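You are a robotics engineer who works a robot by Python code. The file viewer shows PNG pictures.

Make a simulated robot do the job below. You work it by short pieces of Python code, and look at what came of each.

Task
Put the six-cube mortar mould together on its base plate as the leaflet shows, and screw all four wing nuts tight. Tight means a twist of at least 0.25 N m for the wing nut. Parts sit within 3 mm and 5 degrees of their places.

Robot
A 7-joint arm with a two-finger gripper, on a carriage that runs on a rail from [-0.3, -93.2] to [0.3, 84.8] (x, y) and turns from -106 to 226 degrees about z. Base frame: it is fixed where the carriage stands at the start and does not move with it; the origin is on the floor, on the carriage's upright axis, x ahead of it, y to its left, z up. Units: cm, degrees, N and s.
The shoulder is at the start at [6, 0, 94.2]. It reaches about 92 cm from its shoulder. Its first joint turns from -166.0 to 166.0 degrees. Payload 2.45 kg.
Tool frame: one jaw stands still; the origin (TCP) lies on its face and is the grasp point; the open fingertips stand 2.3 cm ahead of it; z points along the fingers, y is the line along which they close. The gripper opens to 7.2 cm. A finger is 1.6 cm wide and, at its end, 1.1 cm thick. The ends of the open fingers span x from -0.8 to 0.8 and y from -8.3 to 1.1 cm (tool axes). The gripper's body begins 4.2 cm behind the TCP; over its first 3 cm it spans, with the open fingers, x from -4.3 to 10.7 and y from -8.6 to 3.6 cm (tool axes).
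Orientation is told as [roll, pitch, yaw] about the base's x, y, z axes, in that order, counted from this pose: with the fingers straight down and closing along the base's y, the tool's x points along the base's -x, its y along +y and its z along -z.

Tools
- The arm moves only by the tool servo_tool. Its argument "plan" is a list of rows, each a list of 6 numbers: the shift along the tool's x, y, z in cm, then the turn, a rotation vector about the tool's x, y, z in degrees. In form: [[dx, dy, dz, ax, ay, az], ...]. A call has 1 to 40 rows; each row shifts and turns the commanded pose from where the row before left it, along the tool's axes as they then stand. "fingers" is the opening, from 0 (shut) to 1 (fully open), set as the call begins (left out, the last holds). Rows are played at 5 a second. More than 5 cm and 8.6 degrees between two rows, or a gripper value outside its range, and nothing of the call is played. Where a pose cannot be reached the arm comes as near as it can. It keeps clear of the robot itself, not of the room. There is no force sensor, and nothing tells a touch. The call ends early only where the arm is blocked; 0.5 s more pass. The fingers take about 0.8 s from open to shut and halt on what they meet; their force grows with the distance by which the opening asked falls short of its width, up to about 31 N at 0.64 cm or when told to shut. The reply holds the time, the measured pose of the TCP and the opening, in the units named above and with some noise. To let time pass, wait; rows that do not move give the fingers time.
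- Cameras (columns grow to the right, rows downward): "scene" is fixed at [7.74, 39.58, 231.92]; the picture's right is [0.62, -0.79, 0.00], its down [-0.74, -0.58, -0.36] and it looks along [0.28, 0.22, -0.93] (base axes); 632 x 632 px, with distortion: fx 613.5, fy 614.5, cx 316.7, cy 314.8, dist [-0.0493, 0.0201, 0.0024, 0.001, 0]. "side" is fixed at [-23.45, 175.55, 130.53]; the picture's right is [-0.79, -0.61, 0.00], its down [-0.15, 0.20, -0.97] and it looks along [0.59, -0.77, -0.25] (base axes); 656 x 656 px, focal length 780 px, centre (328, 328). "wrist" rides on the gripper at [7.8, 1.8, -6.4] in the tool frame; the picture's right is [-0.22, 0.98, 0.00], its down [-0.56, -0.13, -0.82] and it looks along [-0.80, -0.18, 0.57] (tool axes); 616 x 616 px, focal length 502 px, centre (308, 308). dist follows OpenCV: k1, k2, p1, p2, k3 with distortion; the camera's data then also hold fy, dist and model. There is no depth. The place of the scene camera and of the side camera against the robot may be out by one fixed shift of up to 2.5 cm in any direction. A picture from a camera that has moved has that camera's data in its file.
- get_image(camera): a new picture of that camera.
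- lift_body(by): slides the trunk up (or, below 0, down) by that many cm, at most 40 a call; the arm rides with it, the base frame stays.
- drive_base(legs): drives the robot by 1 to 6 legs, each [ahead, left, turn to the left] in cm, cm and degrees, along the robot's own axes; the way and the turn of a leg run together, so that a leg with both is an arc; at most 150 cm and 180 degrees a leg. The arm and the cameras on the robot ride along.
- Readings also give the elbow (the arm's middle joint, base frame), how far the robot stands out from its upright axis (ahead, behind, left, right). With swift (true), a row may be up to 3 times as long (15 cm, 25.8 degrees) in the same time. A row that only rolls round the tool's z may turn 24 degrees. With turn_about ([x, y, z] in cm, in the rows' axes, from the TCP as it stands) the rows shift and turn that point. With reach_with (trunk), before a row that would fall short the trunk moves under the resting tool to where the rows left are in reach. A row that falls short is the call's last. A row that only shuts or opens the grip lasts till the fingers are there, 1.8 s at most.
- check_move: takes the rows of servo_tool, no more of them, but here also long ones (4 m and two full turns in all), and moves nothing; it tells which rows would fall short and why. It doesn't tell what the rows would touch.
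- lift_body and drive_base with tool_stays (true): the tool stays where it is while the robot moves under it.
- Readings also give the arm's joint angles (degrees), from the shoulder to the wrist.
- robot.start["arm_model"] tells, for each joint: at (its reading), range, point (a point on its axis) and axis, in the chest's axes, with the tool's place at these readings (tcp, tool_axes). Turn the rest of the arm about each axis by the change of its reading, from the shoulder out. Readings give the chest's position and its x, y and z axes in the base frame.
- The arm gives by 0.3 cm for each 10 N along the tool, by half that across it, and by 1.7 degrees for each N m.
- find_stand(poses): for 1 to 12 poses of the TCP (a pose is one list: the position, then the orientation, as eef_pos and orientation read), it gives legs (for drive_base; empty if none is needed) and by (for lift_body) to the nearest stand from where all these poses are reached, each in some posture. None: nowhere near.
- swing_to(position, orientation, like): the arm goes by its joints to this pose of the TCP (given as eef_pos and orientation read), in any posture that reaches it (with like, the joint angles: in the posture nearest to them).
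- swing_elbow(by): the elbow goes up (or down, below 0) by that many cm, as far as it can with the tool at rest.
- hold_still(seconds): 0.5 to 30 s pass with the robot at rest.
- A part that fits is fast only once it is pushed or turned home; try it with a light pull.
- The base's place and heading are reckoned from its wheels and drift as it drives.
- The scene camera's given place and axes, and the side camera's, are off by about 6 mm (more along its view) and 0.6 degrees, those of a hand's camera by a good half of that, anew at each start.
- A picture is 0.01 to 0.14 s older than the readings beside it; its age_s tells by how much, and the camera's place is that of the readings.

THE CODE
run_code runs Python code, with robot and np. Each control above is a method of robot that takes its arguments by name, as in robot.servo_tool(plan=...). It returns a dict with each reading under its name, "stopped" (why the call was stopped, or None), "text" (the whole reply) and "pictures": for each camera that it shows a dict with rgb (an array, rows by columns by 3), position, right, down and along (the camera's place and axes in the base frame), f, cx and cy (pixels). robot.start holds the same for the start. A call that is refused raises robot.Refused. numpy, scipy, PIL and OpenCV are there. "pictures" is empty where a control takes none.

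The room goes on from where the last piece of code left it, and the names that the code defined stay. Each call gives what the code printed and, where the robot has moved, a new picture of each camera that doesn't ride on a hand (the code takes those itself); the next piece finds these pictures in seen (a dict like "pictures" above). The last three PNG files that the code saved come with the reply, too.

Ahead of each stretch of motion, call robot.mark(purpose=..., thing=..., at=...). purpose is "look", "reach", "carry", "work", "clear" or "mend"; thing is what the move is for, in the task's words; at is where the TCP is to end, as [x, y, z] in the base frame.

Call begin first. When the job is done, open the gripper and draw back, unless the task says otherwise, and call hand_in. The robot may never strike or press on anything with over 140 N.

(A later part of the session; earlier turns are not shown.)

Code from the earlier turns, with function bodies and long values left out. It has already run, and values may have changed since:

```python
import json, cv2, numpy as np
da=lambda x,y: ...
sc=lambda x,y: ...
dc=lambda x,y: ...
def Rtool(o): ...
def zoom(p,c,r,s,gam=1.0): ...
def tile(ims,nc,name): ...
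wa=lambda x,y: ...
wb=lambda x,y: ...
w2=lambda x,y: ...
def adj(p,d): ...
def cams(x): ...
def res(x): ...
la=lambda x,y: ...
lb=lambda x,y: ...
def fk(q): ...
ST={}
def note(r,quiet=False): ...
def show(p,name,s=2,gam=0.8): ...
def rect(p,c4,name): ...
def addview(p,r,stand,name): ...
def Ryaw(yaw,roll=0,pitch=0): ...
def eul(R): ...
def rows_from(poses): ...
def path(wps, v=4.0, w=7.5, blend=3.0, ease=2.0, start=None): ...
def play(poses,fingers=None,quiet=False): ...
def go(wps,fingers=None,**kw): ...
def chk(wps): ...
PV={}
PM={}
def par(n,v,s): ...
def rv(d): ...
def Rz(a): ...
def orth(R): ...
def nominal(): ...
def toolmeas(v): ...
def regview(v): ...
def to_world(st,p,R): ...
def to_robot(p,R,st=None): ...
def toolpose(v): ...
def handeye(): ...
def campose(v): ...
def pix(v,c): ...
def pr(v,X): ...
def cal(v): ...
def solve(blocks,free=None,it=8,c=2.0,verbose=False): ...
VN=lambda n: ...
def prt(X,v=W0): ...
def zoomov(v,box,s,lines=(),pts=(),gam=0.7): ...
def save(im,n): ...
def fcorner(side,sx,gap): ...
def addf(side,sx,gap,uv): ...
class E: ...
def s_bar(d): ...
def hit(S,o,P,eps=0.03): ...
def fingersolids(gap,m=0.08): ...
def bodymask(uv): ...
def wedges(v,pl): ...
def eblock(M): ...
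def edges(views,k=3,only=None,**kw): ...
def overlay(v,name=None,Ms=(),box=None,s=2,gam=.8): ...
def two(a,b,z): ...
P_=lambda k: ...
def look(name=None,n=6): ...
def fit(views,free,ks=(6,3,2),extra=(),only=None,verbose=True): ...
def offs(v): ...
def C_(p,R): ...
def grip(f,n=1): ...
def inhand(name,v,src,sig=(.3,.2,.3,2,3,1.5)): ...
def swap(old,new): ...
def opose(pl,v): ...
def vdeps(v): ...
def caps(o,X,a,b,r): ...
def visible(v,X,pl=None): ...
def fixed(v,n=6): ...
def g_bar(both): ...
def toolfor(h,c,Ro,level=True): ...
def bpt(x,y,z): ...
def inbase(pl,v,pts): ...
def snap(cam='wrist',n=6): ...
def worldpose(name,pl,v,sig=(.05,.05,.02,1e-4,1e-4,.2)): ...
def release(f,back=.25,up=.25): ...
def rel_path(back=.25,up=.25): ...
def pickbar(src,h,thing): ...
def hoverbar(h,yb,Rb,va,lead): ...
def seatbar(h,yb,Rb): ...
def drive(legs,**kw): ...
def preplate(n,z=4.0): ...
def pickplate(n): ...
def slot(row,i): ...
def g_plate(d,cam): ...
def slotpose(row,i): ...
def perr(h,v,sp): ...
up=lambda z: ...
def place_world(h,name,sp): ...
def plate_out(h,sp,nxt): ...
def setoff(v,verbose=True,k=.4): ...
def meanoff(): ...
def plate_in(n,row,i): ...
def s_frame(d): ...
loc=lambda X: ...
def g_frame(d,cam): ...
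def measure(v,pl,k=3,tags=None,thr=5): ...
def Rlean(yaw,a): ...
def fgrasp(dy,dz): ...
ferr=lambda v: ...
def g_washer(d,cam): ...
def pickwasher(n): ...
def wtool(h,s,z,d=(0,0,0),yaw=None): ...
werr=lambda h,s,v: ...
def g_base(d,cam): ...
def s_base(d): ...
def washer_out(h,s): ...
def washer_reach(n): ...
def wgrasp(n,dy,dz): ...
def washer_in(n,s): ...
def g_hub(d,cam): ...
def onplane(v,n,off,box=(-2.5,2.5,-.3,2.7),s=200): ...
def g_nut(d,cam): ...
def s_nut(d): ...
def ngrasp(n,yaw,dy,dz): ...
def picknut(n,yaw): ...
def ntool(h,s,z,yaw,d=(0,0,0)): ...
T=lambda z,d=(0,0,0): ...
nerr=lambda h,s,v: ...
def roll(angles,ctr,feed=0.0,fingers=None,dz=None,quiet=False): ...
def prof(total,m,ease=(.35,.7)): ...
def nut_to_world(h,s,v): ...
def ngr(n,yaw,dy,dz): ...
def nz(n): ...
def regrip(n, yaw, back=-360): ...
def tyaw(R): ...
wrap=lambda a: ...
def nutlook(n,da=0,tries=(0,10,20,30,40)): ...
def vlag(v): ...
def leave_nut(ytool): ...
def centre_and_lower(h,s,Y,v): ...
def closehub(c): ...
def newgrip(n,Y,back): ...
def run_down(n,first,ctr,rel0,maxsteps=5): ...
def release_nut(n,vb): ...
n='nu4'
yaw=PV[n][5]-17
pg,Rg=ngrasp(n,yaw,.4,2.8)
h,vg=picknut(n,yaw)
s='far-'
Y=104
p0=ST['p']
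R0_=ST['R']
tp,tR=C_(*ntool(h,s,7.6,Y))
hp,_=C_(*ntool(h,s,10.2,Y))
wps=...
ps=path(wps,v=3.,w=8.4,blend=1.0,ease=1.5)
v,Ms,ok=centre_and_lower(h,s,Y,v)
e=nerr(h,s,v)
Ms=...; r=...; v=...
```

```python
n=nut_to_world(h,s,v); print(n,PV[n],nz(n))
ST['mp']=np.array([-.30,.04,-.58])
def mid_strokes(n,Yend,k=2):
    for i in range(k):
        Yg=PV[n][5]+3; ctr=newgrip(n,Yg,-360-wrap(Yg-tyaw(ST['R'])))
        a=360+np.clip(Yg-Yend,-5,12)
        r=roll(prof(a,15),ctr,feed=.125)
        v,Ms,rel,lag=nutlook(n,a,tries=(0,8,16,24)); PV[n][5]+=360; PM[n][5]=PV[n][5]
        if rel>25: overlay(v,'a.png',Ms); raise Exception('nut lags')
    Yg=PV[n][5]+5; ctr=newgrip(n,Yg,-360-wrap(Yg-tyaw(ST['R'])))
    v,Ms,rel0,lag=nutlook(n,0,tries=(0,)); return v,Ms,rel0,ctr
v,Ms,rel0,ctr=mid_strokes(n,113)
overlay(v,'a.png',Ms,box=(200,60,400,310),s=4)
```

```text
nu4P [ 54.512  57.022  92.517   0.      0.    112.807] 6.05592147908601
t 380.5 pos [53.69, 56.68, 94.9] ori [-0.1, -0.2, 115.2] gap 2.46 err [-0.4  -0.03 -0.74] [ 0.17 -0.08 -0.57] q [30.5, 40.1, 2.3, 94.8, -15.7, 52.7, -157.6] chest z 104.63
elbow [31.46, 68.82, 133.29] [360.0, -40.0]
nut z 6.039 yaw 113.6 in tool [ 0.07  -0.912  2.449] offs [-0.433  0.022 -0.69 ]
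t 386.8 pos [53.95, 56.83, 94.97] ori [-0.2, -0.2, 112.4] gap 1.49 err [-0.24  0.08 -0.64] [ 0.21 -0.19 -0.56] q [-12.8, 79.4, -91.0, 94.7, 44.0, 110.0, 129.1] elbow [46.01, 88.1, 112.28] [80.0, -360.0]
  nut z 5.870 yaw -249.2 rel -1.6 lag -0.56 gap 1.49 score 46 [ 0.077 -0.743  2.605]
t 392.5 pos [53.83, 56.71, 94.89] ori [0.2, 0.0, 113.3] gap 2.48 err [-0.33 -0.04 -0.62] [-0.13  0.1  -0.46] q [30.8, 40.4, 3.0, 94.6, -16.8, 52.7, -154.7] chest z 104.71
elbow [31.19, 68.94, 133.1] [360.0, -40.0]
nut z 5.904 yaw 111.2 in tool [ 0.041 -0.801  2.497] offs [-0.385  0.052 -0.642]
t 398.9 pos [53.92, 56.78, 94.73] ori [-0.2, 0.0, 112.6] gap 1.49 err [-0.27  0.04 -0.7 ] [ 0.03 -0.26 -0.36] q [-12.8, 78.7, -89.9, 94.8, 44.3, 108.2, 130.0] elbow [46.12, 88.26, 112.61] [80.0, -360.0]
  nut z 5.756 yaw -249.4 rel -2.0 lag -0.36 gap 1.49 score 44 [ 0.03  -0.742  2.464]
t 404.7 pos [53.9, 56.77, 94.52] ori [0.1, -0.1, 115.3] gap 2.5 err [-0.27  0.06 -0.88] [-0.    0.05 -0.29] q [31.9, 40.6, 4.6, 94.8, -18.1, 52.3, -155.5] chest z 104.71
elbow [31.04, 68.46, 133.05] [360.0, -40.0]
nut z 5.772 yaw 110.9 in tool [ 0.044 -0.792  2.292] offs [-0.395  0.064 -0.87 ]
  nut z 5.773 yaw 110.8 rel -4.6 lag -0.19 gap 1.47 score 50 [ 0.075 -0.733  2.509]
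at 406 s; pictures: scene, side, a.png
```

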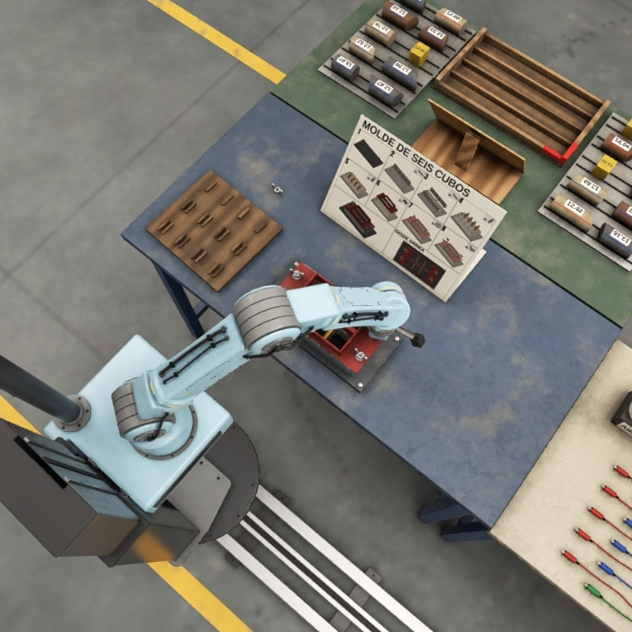

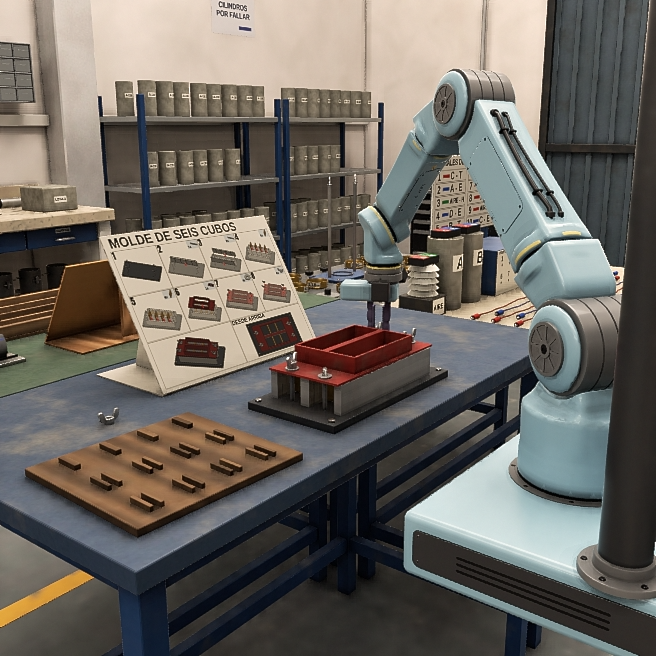

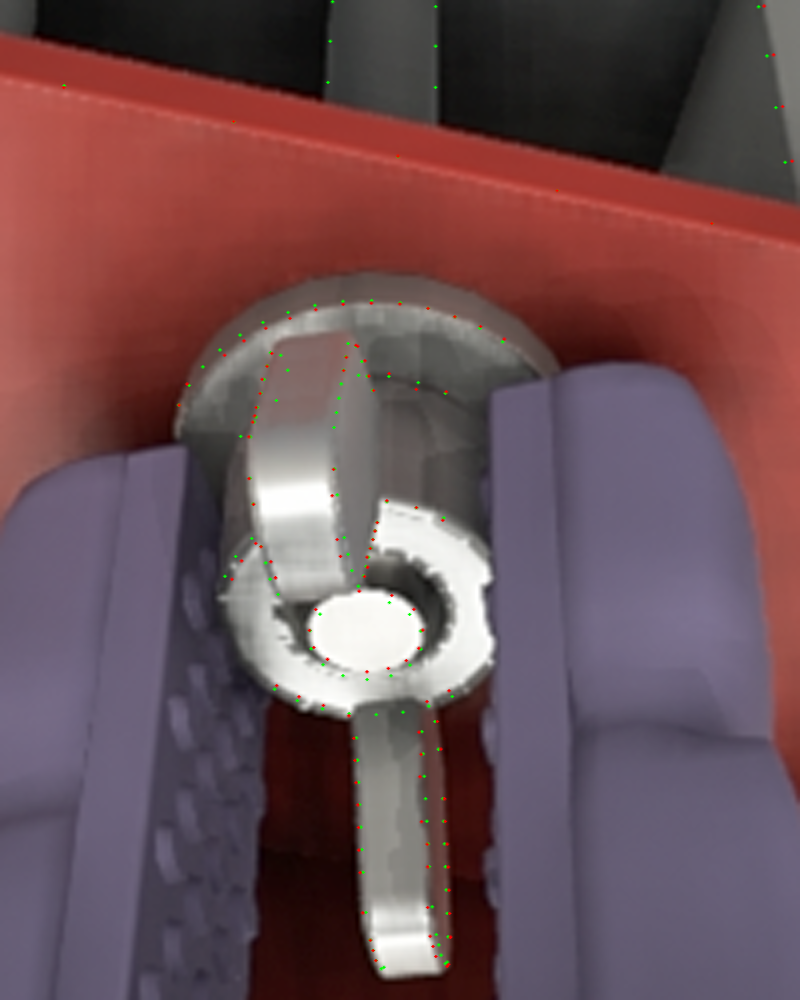

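```python
v,Ms,rel=run_down(n,345,ctr,rel0,2)
overlay(v,'a.png',Ms,box=(200,60,400,310),s=4)
```

```text
t 411.1 pos [54.08, 56.66, 94.52] ori [-0.2, -0.4, 130.1] gap 1.47 err [-0.23  0.13 -1.01] [ 0.38  0.03 -0.49] q [-12.1, 74.8, -85.0, 94.1, 43.5, 102.0, 116.8] elbow [45.54, 88.03, 115.09] [90.0, -360.0]
  nut z 5.661 yaw -234.3 rel -4.6 lag -0.49 gap 1.47 score 56 [ 0.092 -0.726  2.501]
[ 0.5    0.11  -0.415]
t 412.1 pos [53.88, 56.77, 94.68] ori [-0.2, -0.2, 95.3] gap 1.4 err [-0.27 -0.17 -0.84] [ 0.17 -0.26 -0.29] q [-12.9, 81.0, -92.4, 95.0, 44.6, 111.9, 144.9] elbow [46.39, 88.5, 111.45] [60.0, -360.0]
  nut z 5.660 yaw -243.2 rel 21.4 lag -0.29 gap 1.40 score 32 [-0.111 -0.689  2.554]
[ 0.256 -0.399 -0.27 ]
total 380
at 412 s; pictures: scene, side, a.png
```

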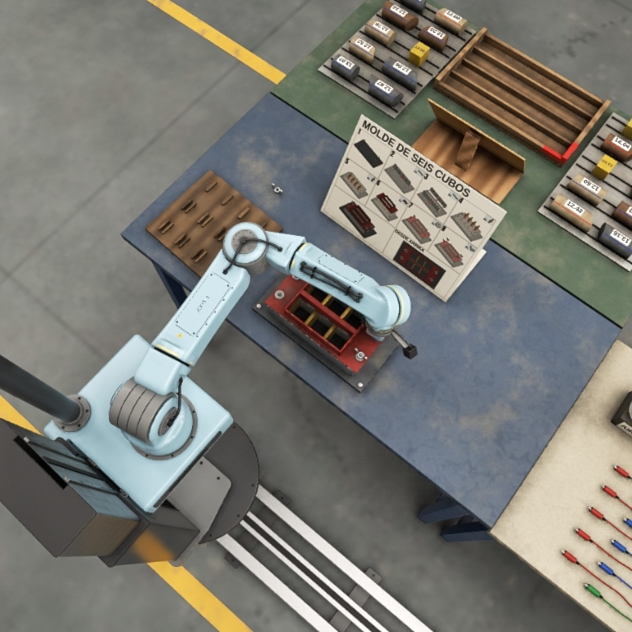

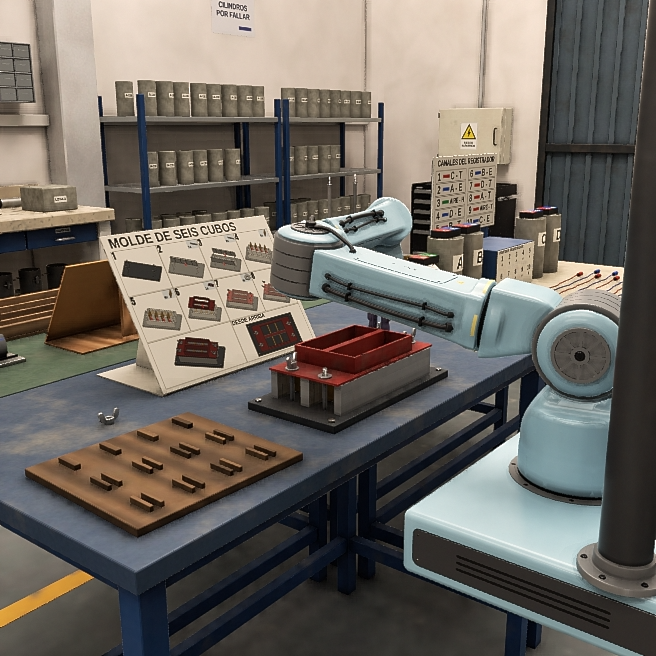

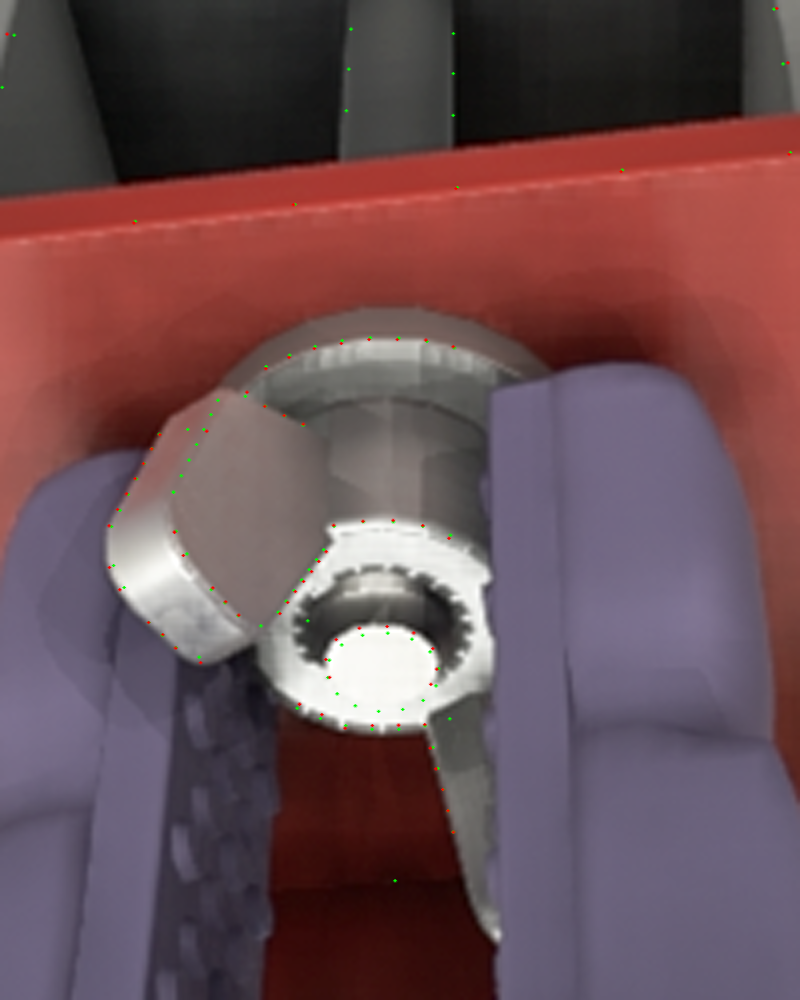

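```python
r=roll([5,9,8,4],(0,-.71),feed=0)
v,Ms,rel,lag=nutlook(n,26,tries=(8,14)); print(vlag(v))
overlay(v,'a.png',Ms,box=(200,60,400,310),s=4)
```

```text
t 413.5 pos [53.83, 57.19, 94.6] ori [-0.1, 0.0, 69.7] gap 1.49 err [-0.36 -0.07 -0.92] [-0.08 -0.17  0.11] q [-12.9, 86.0, -98.6, 95.1, 43.3, 121.7, 164.6] elbow [46.69, 89.01, 107.79] [30.0, -360.0]
  nut z 5.727 yaw -257.6 rel 32.7 lag 0.11 gap 1.49 score 28 [-0.017 -0.723  2.528]
[ 0.041 -0.131 -0.028]
at 413 s; pictures: scene, side, a.png
```

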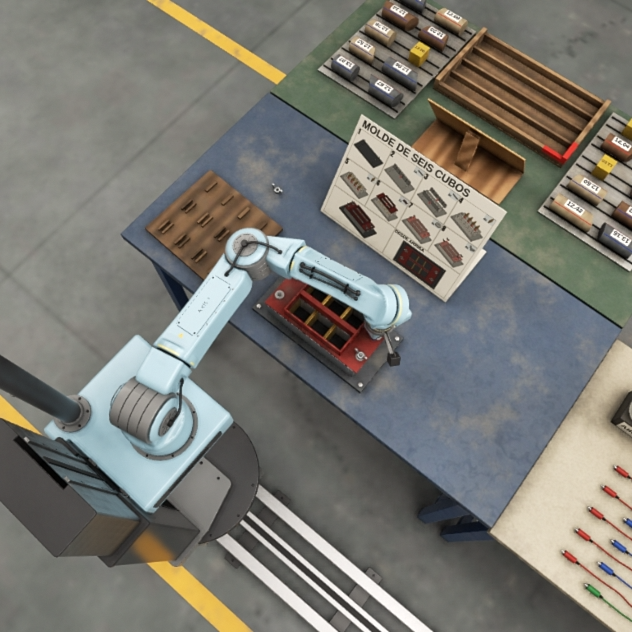

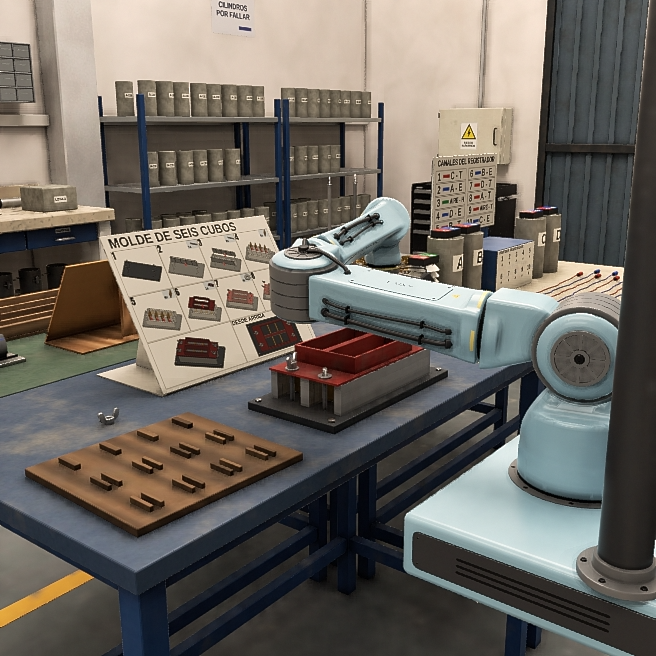

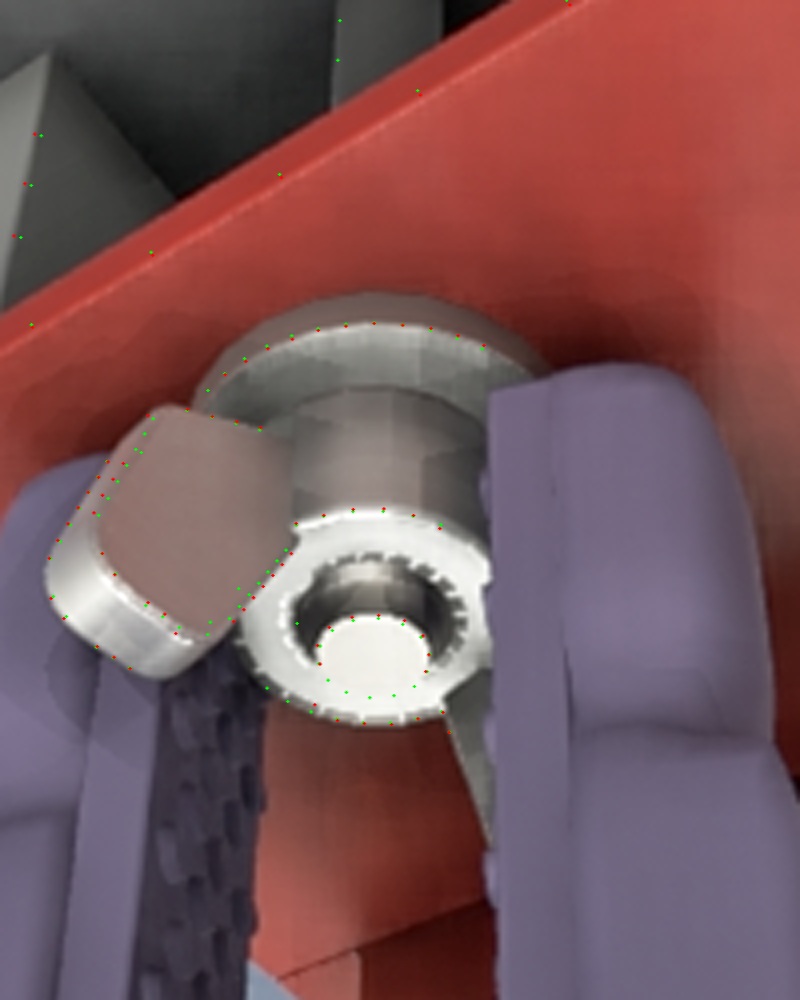

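```python
r=roll([4],(0,-.72),feed=0)
v,Ms,rel,lag=nutlook(n,4,tries=(2,)); print(vlag(v))
v,Ms,sb=release_nut(n,v)
```

```text
t 414.0 pos [53.85, 57.24, 94.6] ori [0.2, -0.2, 65.8] gap 1.49 err [-0.36 -0.06 -0.92] [0.21 0.02 0.21] q [-12.7, 87.4, -100.5, 95.1, 42.5, 125.0, 166.5] elbow [46.46, 88.48, 106.9] [30.0, -360.0]
  nut z 5.735 yaw -261.1 rel 33.0 lag 0.21 gap 1.49 score 28 [ 0.005 -0.723  2.506]
[0.143 0.002 0.265]
t 414.5 pos [53.89, 57.22, 94.78] ori [0.1, -0.2, 65.2] gap 2.48 err [-0.32 -0.08 -0.74] [ 0.17 -0.07 -0.39] q [-12.5, 87.4, -100.5, 95.0, 42.3, 125.2, 166.9] chest z 104.33
  nut z 5.738 yaw -260.9 rel 33.9 lag -0.39 gap 2.48 score 34 [-0.127 -0.77   2.525]
[ 0.252  0.004 -0.429] [-0.472 -0.055 -0.796] spring back 0.69 deg = 0.41 N m
at 415 s; pictures: scene, side
```

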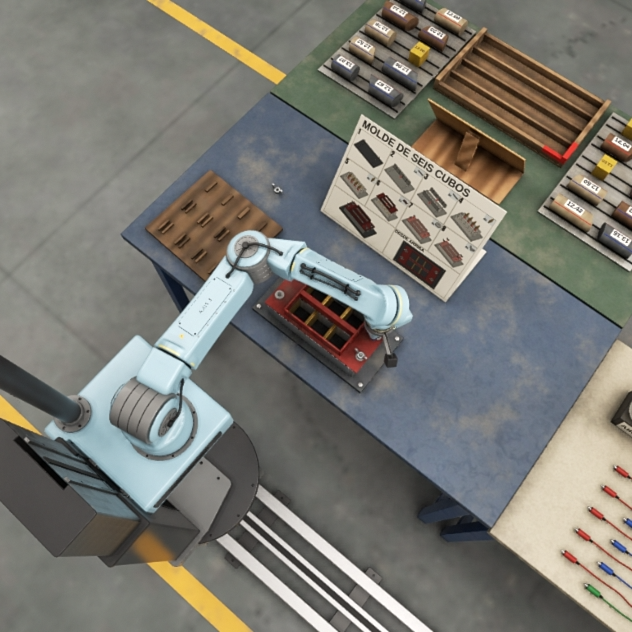

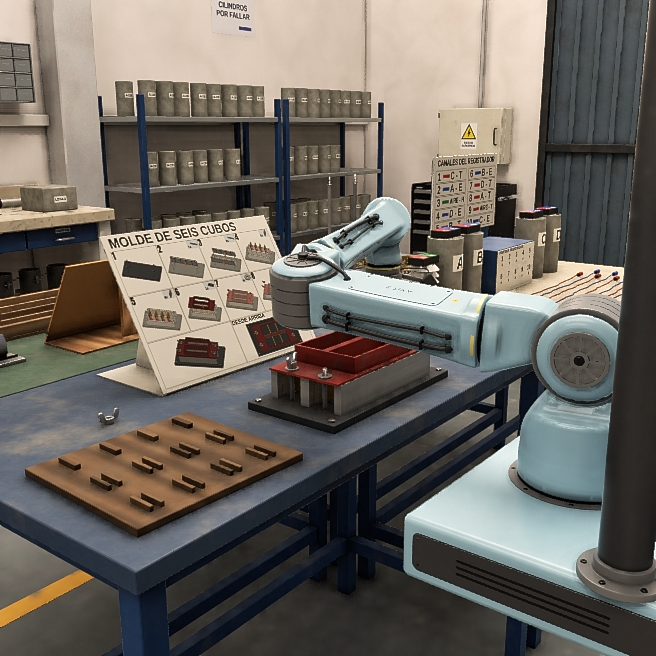

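```python
ST['mp']=np.array([-.36,.02,-.8]); meanoff()
n='nu1'; PV[n][5]+=180; PM[n][5]=PV[n][5]; yaw=PV[n][5]
pg,Rg=ngrasp(n,yaw,.4,2.9)
wps=leave_nut(65)+[C_(np.array([62.5,82,98.6]),Ryaw(172)),C_(pg+[-1.2,-1.5,5.5],Ryaw(yaw-14)),C_(pg,Rg)]
r=chk(wps)
if 'every row' in r['text']:
    robot.mark(purpose='reach',thing='wing nut',at=[float(x) for x in C_(*ngrasp(n,yaw,.06,.22))[0]])
    ps=path(wps,v=3.,w=8.2,blend=.9,ease=1.5); print(len(ps))
    r=play(ps,fingers=.35); print(r['elbow'])
    v=look(); Ms=fit([v],[n],ks=(12,8,4,2)); setoff(v,k=.7); overlay(v,'a.png',Ms)
```

```text
every row is in reach
27
t 420.3 pos [75.02, 104.47, 90.14] ori [0.0, 0.0, -93.9] gap 2.48 err [ 0.14 -0.27 -0.95] [-0.05 -0.08 -0.54] q [-31.7, 78.9, -61.8, 36.1, 29.7, 100.0, 62.4] chest z 104.29
[42.54, 101.37, 110.63]
it 3 rms 1.261020316943805 n 124
nu1 [ 73.315 104.782  85.075   0.      0.    266.995] [0.049 0.05  0.019 0.    0.    0.184]
vW163 [-0.003  0.001  0.066 -0.005 -0.003 -0.002] [0.047 0.047 0.032 0.078 0.076 0.08 ]
{'base': (1, 1, 0.31), 'nu1': (123, 136, 0.83)}
actual - commanded [ 0.1   -0.248 -0.806] [-0.059 -0.121 -0.544]
at 420 s; pictures: scene, side, a.png
```

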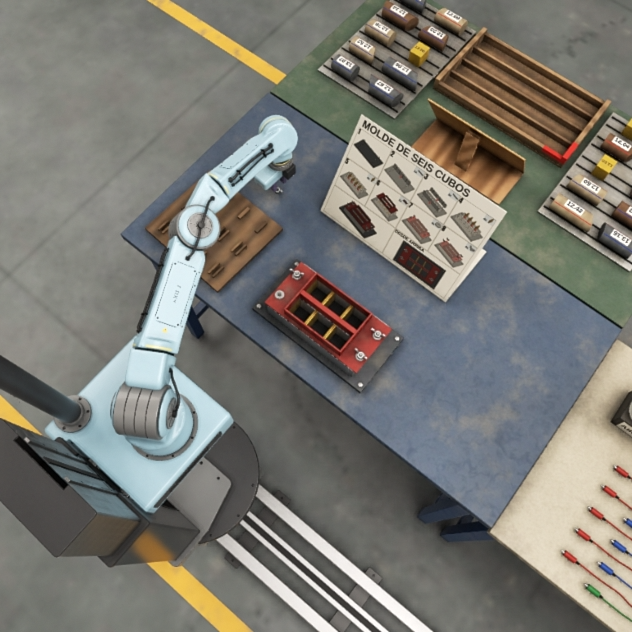

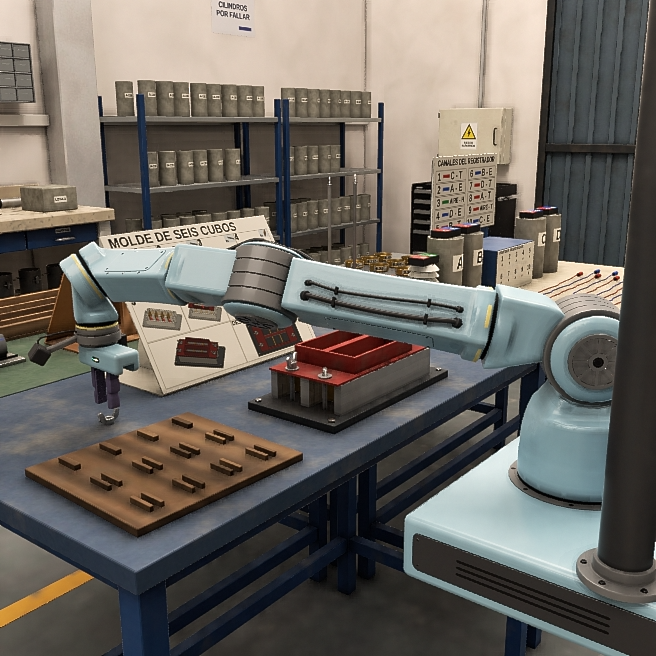

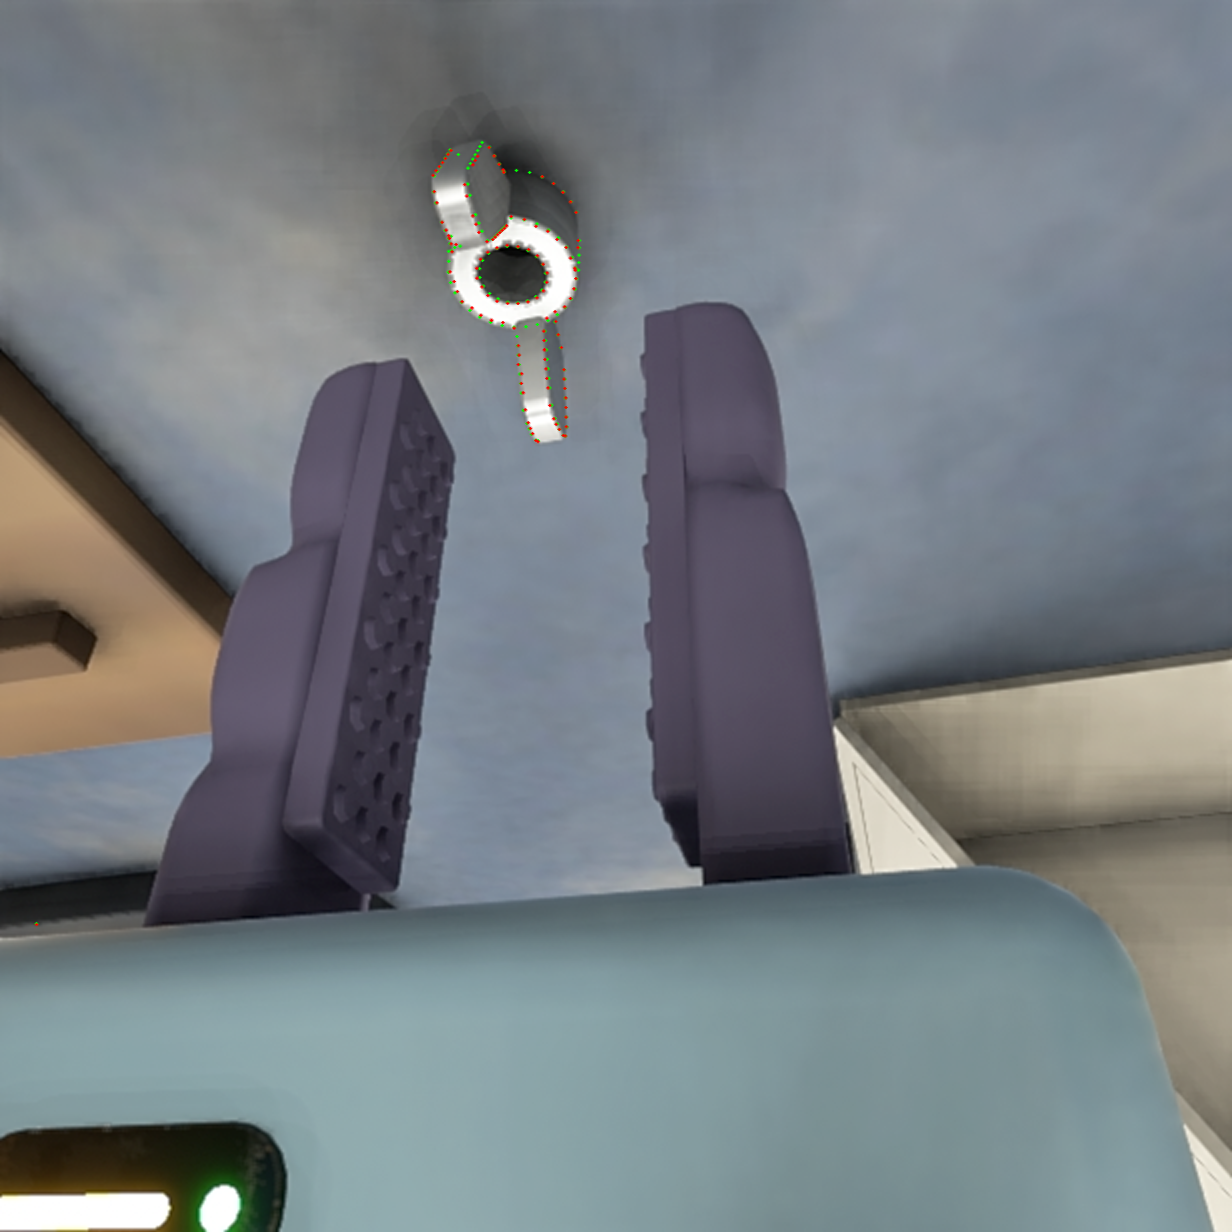

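```python
setoff(v,k=.9)
h,vg=picknut(n,PV[n][5]); yaw=PV[n][5]
s='near+'; Y=136; ST['mp']=np.array([-.14,.06,-.8]); meanoff()
p0=ST['p']; R0_=ST['R']
tp,tR=C_(*ntool(h,s,7.65,Y)); hp,_=C_(*ntool(h,s,10.2,Y))
wps=[(p0+[-1,-.3,4],R0_@rv([0,0,-8])),(np.array([60,95,hp[2]]),Ryaw(yaw+110)),(hp+[.6,1.0,0],Ryaw(Y-14)),(tp+[0,0,1.0],tR),(tp,tR)]
r=chk(wps)
robot.mark(purpose='carry',thing='wing nut',at=[float(x) for x in C_(*ntool(h,s,6.2,Y))[0]])
ps=path(wps,v=3.,w=8.4,blend=1.0,ease=1.5); print(len(ps))
r=play(ps); print(r['elbow'],r.get("joints allow a turn about the tool's z of"))
v=look(); Ms=fit([v],[h],ks=(8,4,2)); print('err',nerr(h,s,v)); setoff(v); overlay(v,'a.png',Ms)
```

```text
actual - commanded [ 0.1   -0.248 -0.806] [-0.059 -0.121 -0.544]
t 422.4 pos [74.44, 104.65, 87.53] ori [0.2, 0.1, -93.0] gap 2.48 err [ 0.29 -0.35 -0.87] [ 0.03 -0.32 -0.42] q [-33.8, 79.6, -60.5, 41.1, 31.9, 95.0, 61.6] chest z 104.29
nut in tool [ 0.02  -0.952  2.534 -0.111 -0.072  0.159]
t 423.1 pos [74.43, 104.64, 87.55] ori [0.2, 0.1, -93.0] gap 1.47 err [ 0.28 -0.36 -0.85] [ 0.03 -0.32 -0.42] q [-33.8, 79.6, -60.5, 41.1, 31.9, 95.0, 61.6] chest z 104.29
every row is in reach
30
t 429.6 pos [47.32, 81.84, 96.59] ori [0.0, 0.1, 135.4] gap 1.47 err [-0.07  0.11 -0.86] [-0.12 -0.15 -0.56] q [-4.9, 24.5, -8.5, 122.7, -3.6, 38.4, -154.2] chest z 104.36
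[26.6, 84.98, 139.79] [360.0, -70.0]
it 4 rms 1.40864071529036 n 178
nu1H [ 0.043 -0.721  2.541  0.741  0.604  0.122] [0.029 0.011 0.028 0.352 0.409 0.171]
vW165 [-0.044  0.013 -0.043 -0.023  0.027 -0.03 ] [0.007 0.006 0.01  0.061 0.071 0.057]
{'base': (10, 10, 1.17), 'frP': (32, 33, 1.24), 'wa1P': (7, 7, 0.21), 'wa3P': (39, 39, 0.37), 'nu1H': (85, 90, 1.19), 'nu3P': (5, 6, 2.91)}
err [0.039 0.05  7.511]
actual - commanded [-0.189  0.153 -0.932] [-0.13  -0.17  -0.658]
at 430 s; pictures: scene, side, a.png
```

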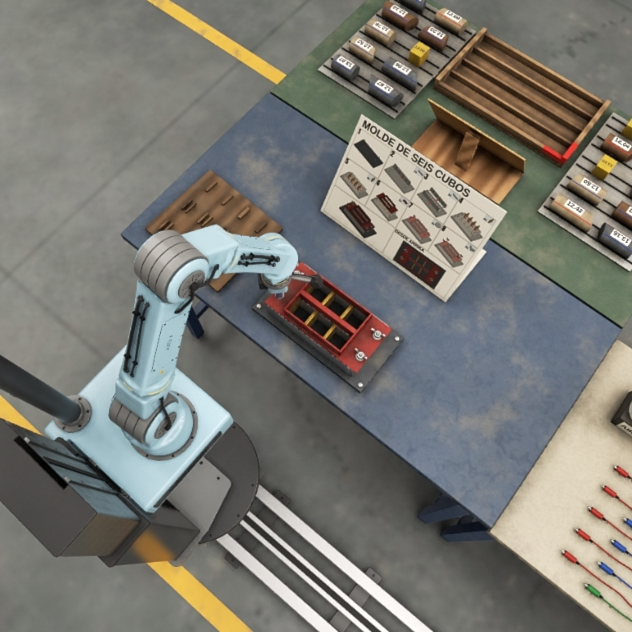

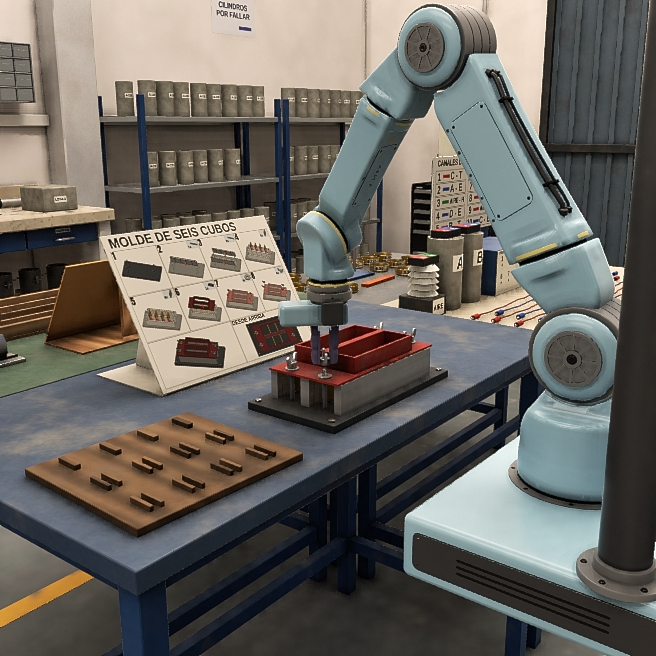

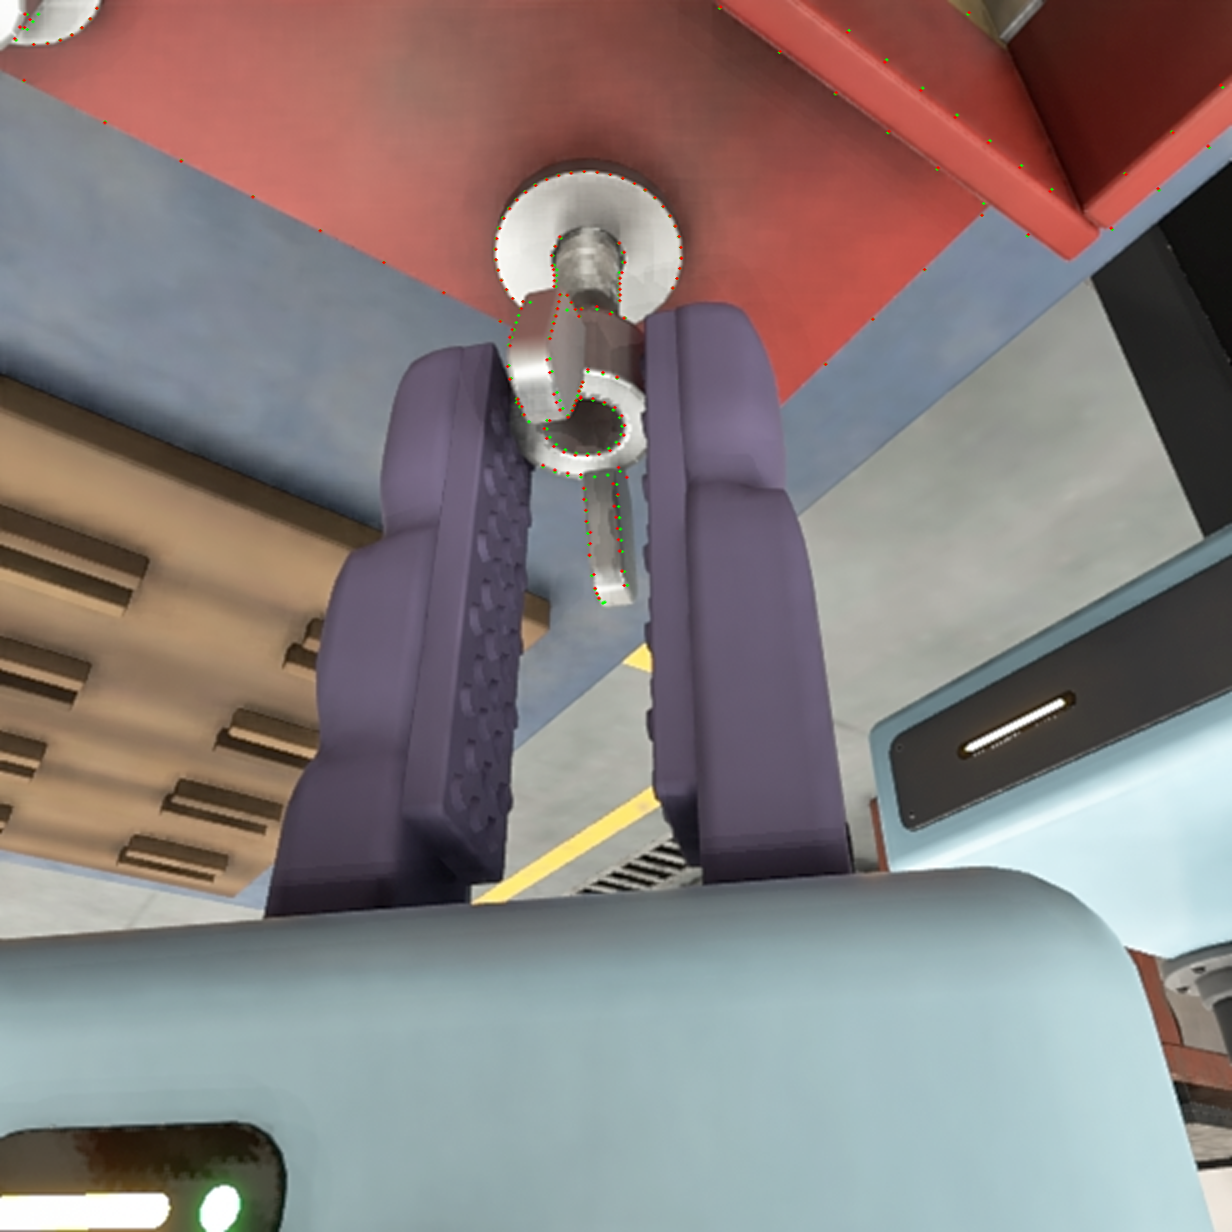

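```python
v,Ms,ok=centre_and_lower(h,s,Y,v); e=nerr(h,s,v); print(ok,e)
if ok and e[2]<6.3 and np.hypot(e[0],e[1])<.12:
    robot.mark(purpose='work',thing='wing nut',at=[float(x) for x in ST['p']])
    c=PV[h][:3].copy(); NY0=tyaw(toolpose(v)[1])+PV[h][5]; print('nut start yaw',NY0)
    r=roll(prof(360,15),(c[0],-.72),feed=.125)
    v=look(); Ms=fit([v],[h],ks=(8,5,3,2),verbose=False); print('err',nerr(h,s,v),'in hand',PV[h],offs(v)[0])
overlay(v,'a.png',Ms,box=(200,60,400,310),s=4)
```

```text
t 430.0 pos [47.34, 81.83, 96.0] ori [0.1, 0.2, 135.8] gap 1.47 err [-0.1   0.13 -1.02] [-0.32 -0.22 -0.63] q [-4.5, 25.1, -8.2, 122.8, -3.4, 37.6, -154.6] chest z 104.36
err [-0.025 -0.062  7.022]
t 431.0 pos [47.34, 81.82, 95.11] ori [-0.1, -0.4, 135.8] gap 1.47 err [-0.04  0.09 -0.93] [ 0.16  0.03 -0.66] q [-3.7, 26.2, -7.4, 123.1, -2.5, 36.3, -154.8] chest z 104.27
down: err [-0.015  0.004  6.184] in hand [ 0.052 -0.719  2.529  0.475 -0.073  0.203]
True [-0.015  0.004  6.184]
nut start yaw 136.11094813256398
t 436.5 pos [47.31, 81.76, 94.98] ori [-0.2, 0.1, 135.4] gap 1.47 err [-0.07  0.03 -0.94] [-0.12 -0.4  -1.06] q [-51.1, 76.8, -95.0, 123.5, 43.3, 105.1, 117.8] elbow [34.46, 111.73, 113.92] [100.0, -360.0]
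err [-0.029 -0.009  6.064] in hand [ 0.074 -0.718  2.52   0.23  -0.095  1.071] [-0.146  0.097 -0.873]
at 436 s; pictures: scene, side, a.png
```

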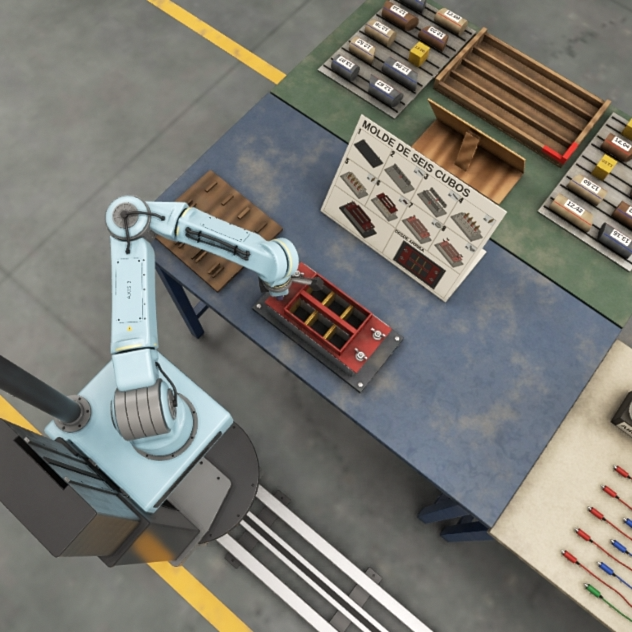

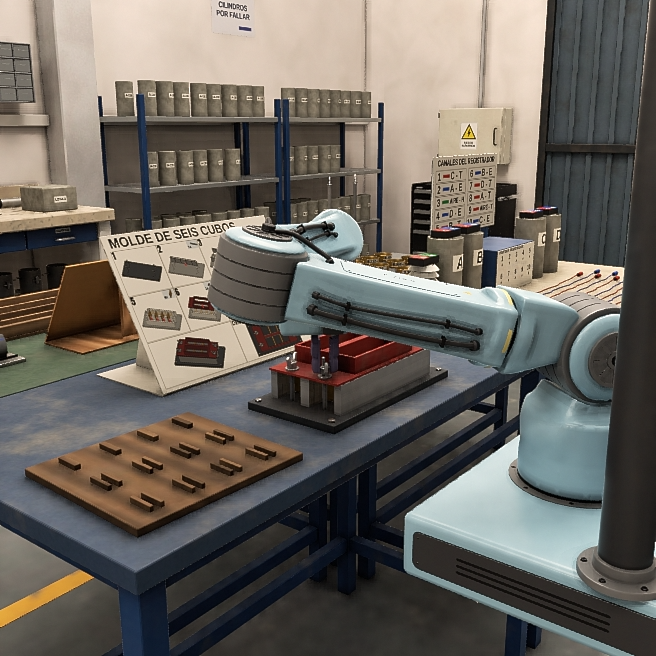

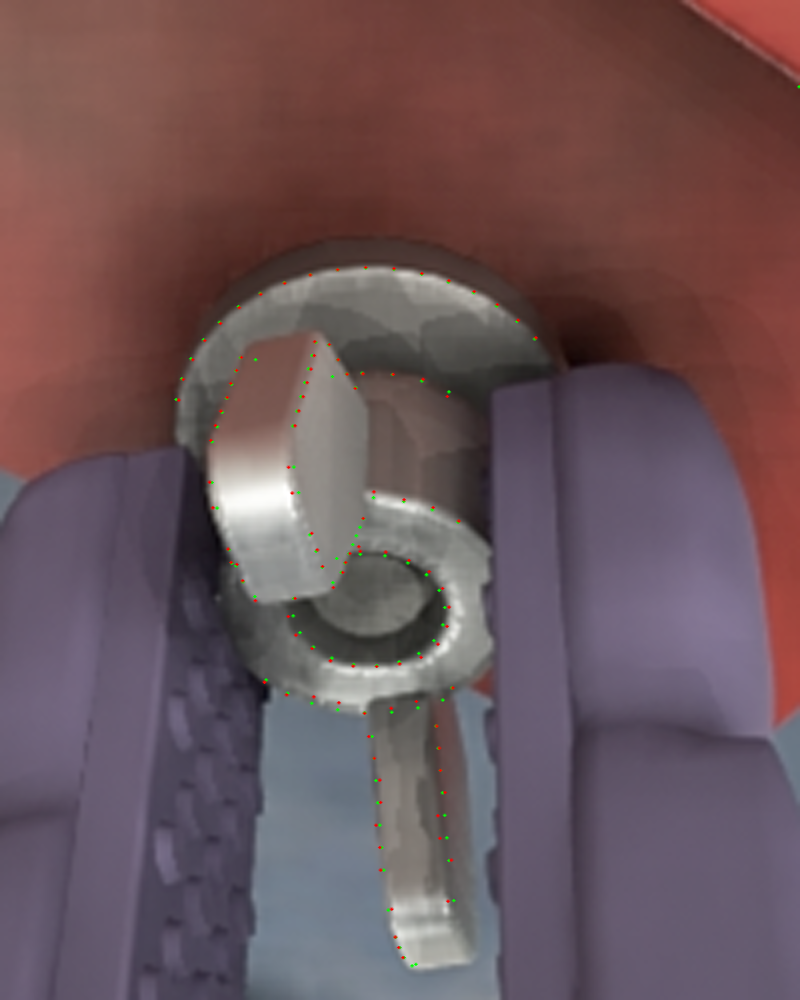

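```python
n=nut_to_world(h,s,v); print(n,PV[n],nz(n))
ST['mp']=np.array([-.17,.12,-.97])
v,Ms,rel0,ctr=mid_strokes(n,138)
overlay(v,'a.png',Ms,box=(200,60,400,310),s=4)
```

```text
nu1P [ 47.788  82.242  92.526   0.      0.    136.727] 6.06422647613978
t 442.0 pos [47.47, 81.57, 95.1] ori [0.1, 0.0, 138.9] gap 2.49 err [ 0.01 -0.03 -0.94] [-0.13 -0.01 -0.79] q [-2.7, 26.3, -6.2, 123.1, -4.0, 35.9, -156.4] chest z 104.46
elbow [27.46, 84.13, 138.83] [360.0, -70.0]
nut z 6.056 yaw 136.6 in tool [-0.045 -0.786  2.526] offs [-0.139  0.075 -0.993]
t 448.8 pos [47.37, 81.74, 95.01] ori [-0.2, 0.0, 137.4] gap 1.48 err [-0.06  0.09 -0.92] [ 0.1  -0.21 -0.56] q [-51.0, 75.1, -93.8, 123.2, 43.5, 102.8, 117.5] elbow [34.41, 111.64, 114.82] [100.0, -360.0]
  nut z 5.902 yaw -224.6 rel -2.1 lag -0.56 gap 1.48 score 46 [-0.039 -0.728  2.561]
t 454.5 pos [47.31, 81.58, 94.82] ori [-0.2, 0.1, 137.5] gap 2.48 err [-0.13 -0.05 -1.06] [ 0.03 -0.29 -0.91] q [-2.0, 26.5, -5.3, 123.5, -4.0, 34.8, -154.3] chest z 104.33
elbow [27.72, 83.96, 139.06] [360.0, -70.0]
nut z 5.905 yaw 135.3 in tool [-0.042 -0.792  2.374] offs [-0.156  0.073 -1.148]
t 461.7 pos [47.34, 81.7, 94.75] ori [-0.1, 0.0, 137.2] gap 1.48 err [-0.08  0.03 -1.19] [ 0.02 -0.15 -0.76] q [-51.0, 75.2, -93.6, 123.2, 43.8, 102.4, 117.9] elbow [34.42, 111.58, 114.96] [100.0, -360.0]
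  nut z 5.764 yaw -224.9 rel -2.2 lag -0.76 gap 1.48 score 48 [-0.028 -0.737  2.503]
t 467.5 pos [47.39, 81.61, 94.57] ori [0.0, -0.1, 139.2] gap 2.49 err [-0.06 -0.02 -1.26] [ 0.01 -0.   -0.86] q [-0.2, 26.8, -3.0, 123.4, -6.2, 34.8, -153.9] chest z 104.41
elbow [28.1, 83.45, 139.11] [360.0, -70.0]
nut z 5.793 yaw 135.3 in tool [ 0.017 -0.788  2.297] offs [-0.178  0.091 -1.279]
  nut z 5.777 yaw 135.1 rel -4.2 lag -0.86 gap 1.52 score 57 [ 0.009 -0.769  2.415]
at 468 s; pictures: scene, side, a.png
```

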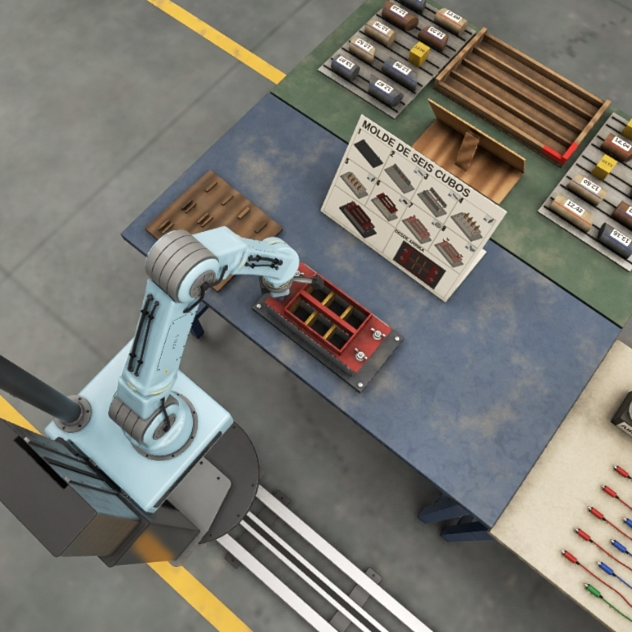

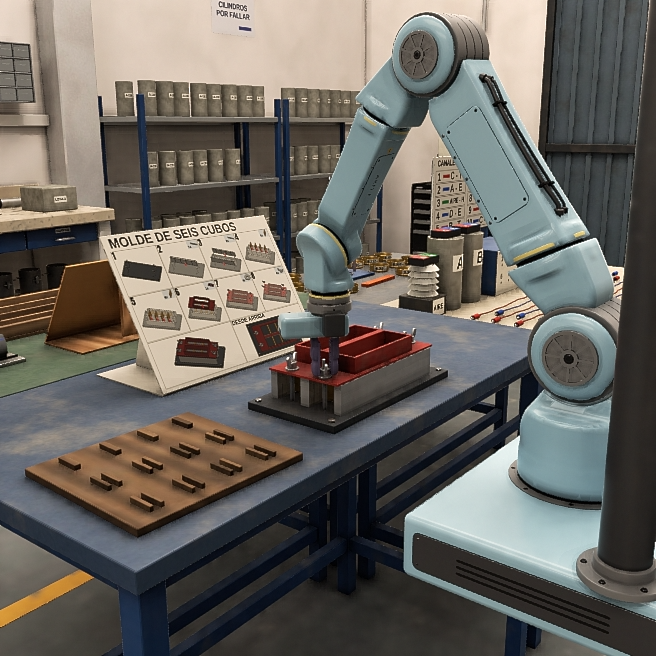

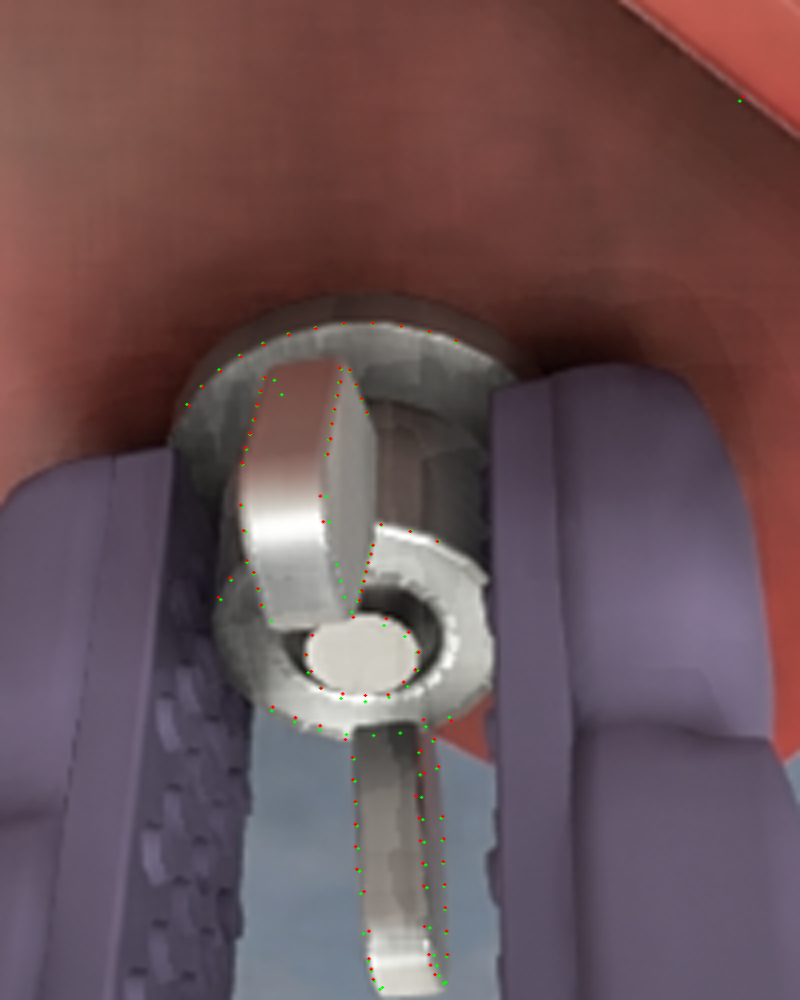

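```python
r=roll(prof(385,15),(0.,-.73),feed=.02)
v,Ms,rel,lag=nutlook(n,385,tries=(0,7,14,21,28)); print(vlag(v),offs(v)[0])
overlay(v,'a.png',Ms,box=(200,60,400,310),s=4)
```

```text
t 473.9 pos [47.33, 81.8, 94.66] ori [0.2, 0.2, 114.4] gap 1.38 err [ 0.05 -0.09 -1.4 ] [-0.32  0.02 -0.66] q [-51.2, 79.3, -96.8, 123.5, 42.3, 108.7, 137.0] elbow [34.42, 112.29, 112.17] [70.0, -360.0]
  nut z 5.662 yaw -229.2 rel 16.2 lag -0.66 gap 1.38 score 34 [-0.096 -0.7    2.543]
[-0.299 -0.057 -0.571] [-0.082  0.059 -1.393]
at 474 s; pictures: scene, side, a.png
```

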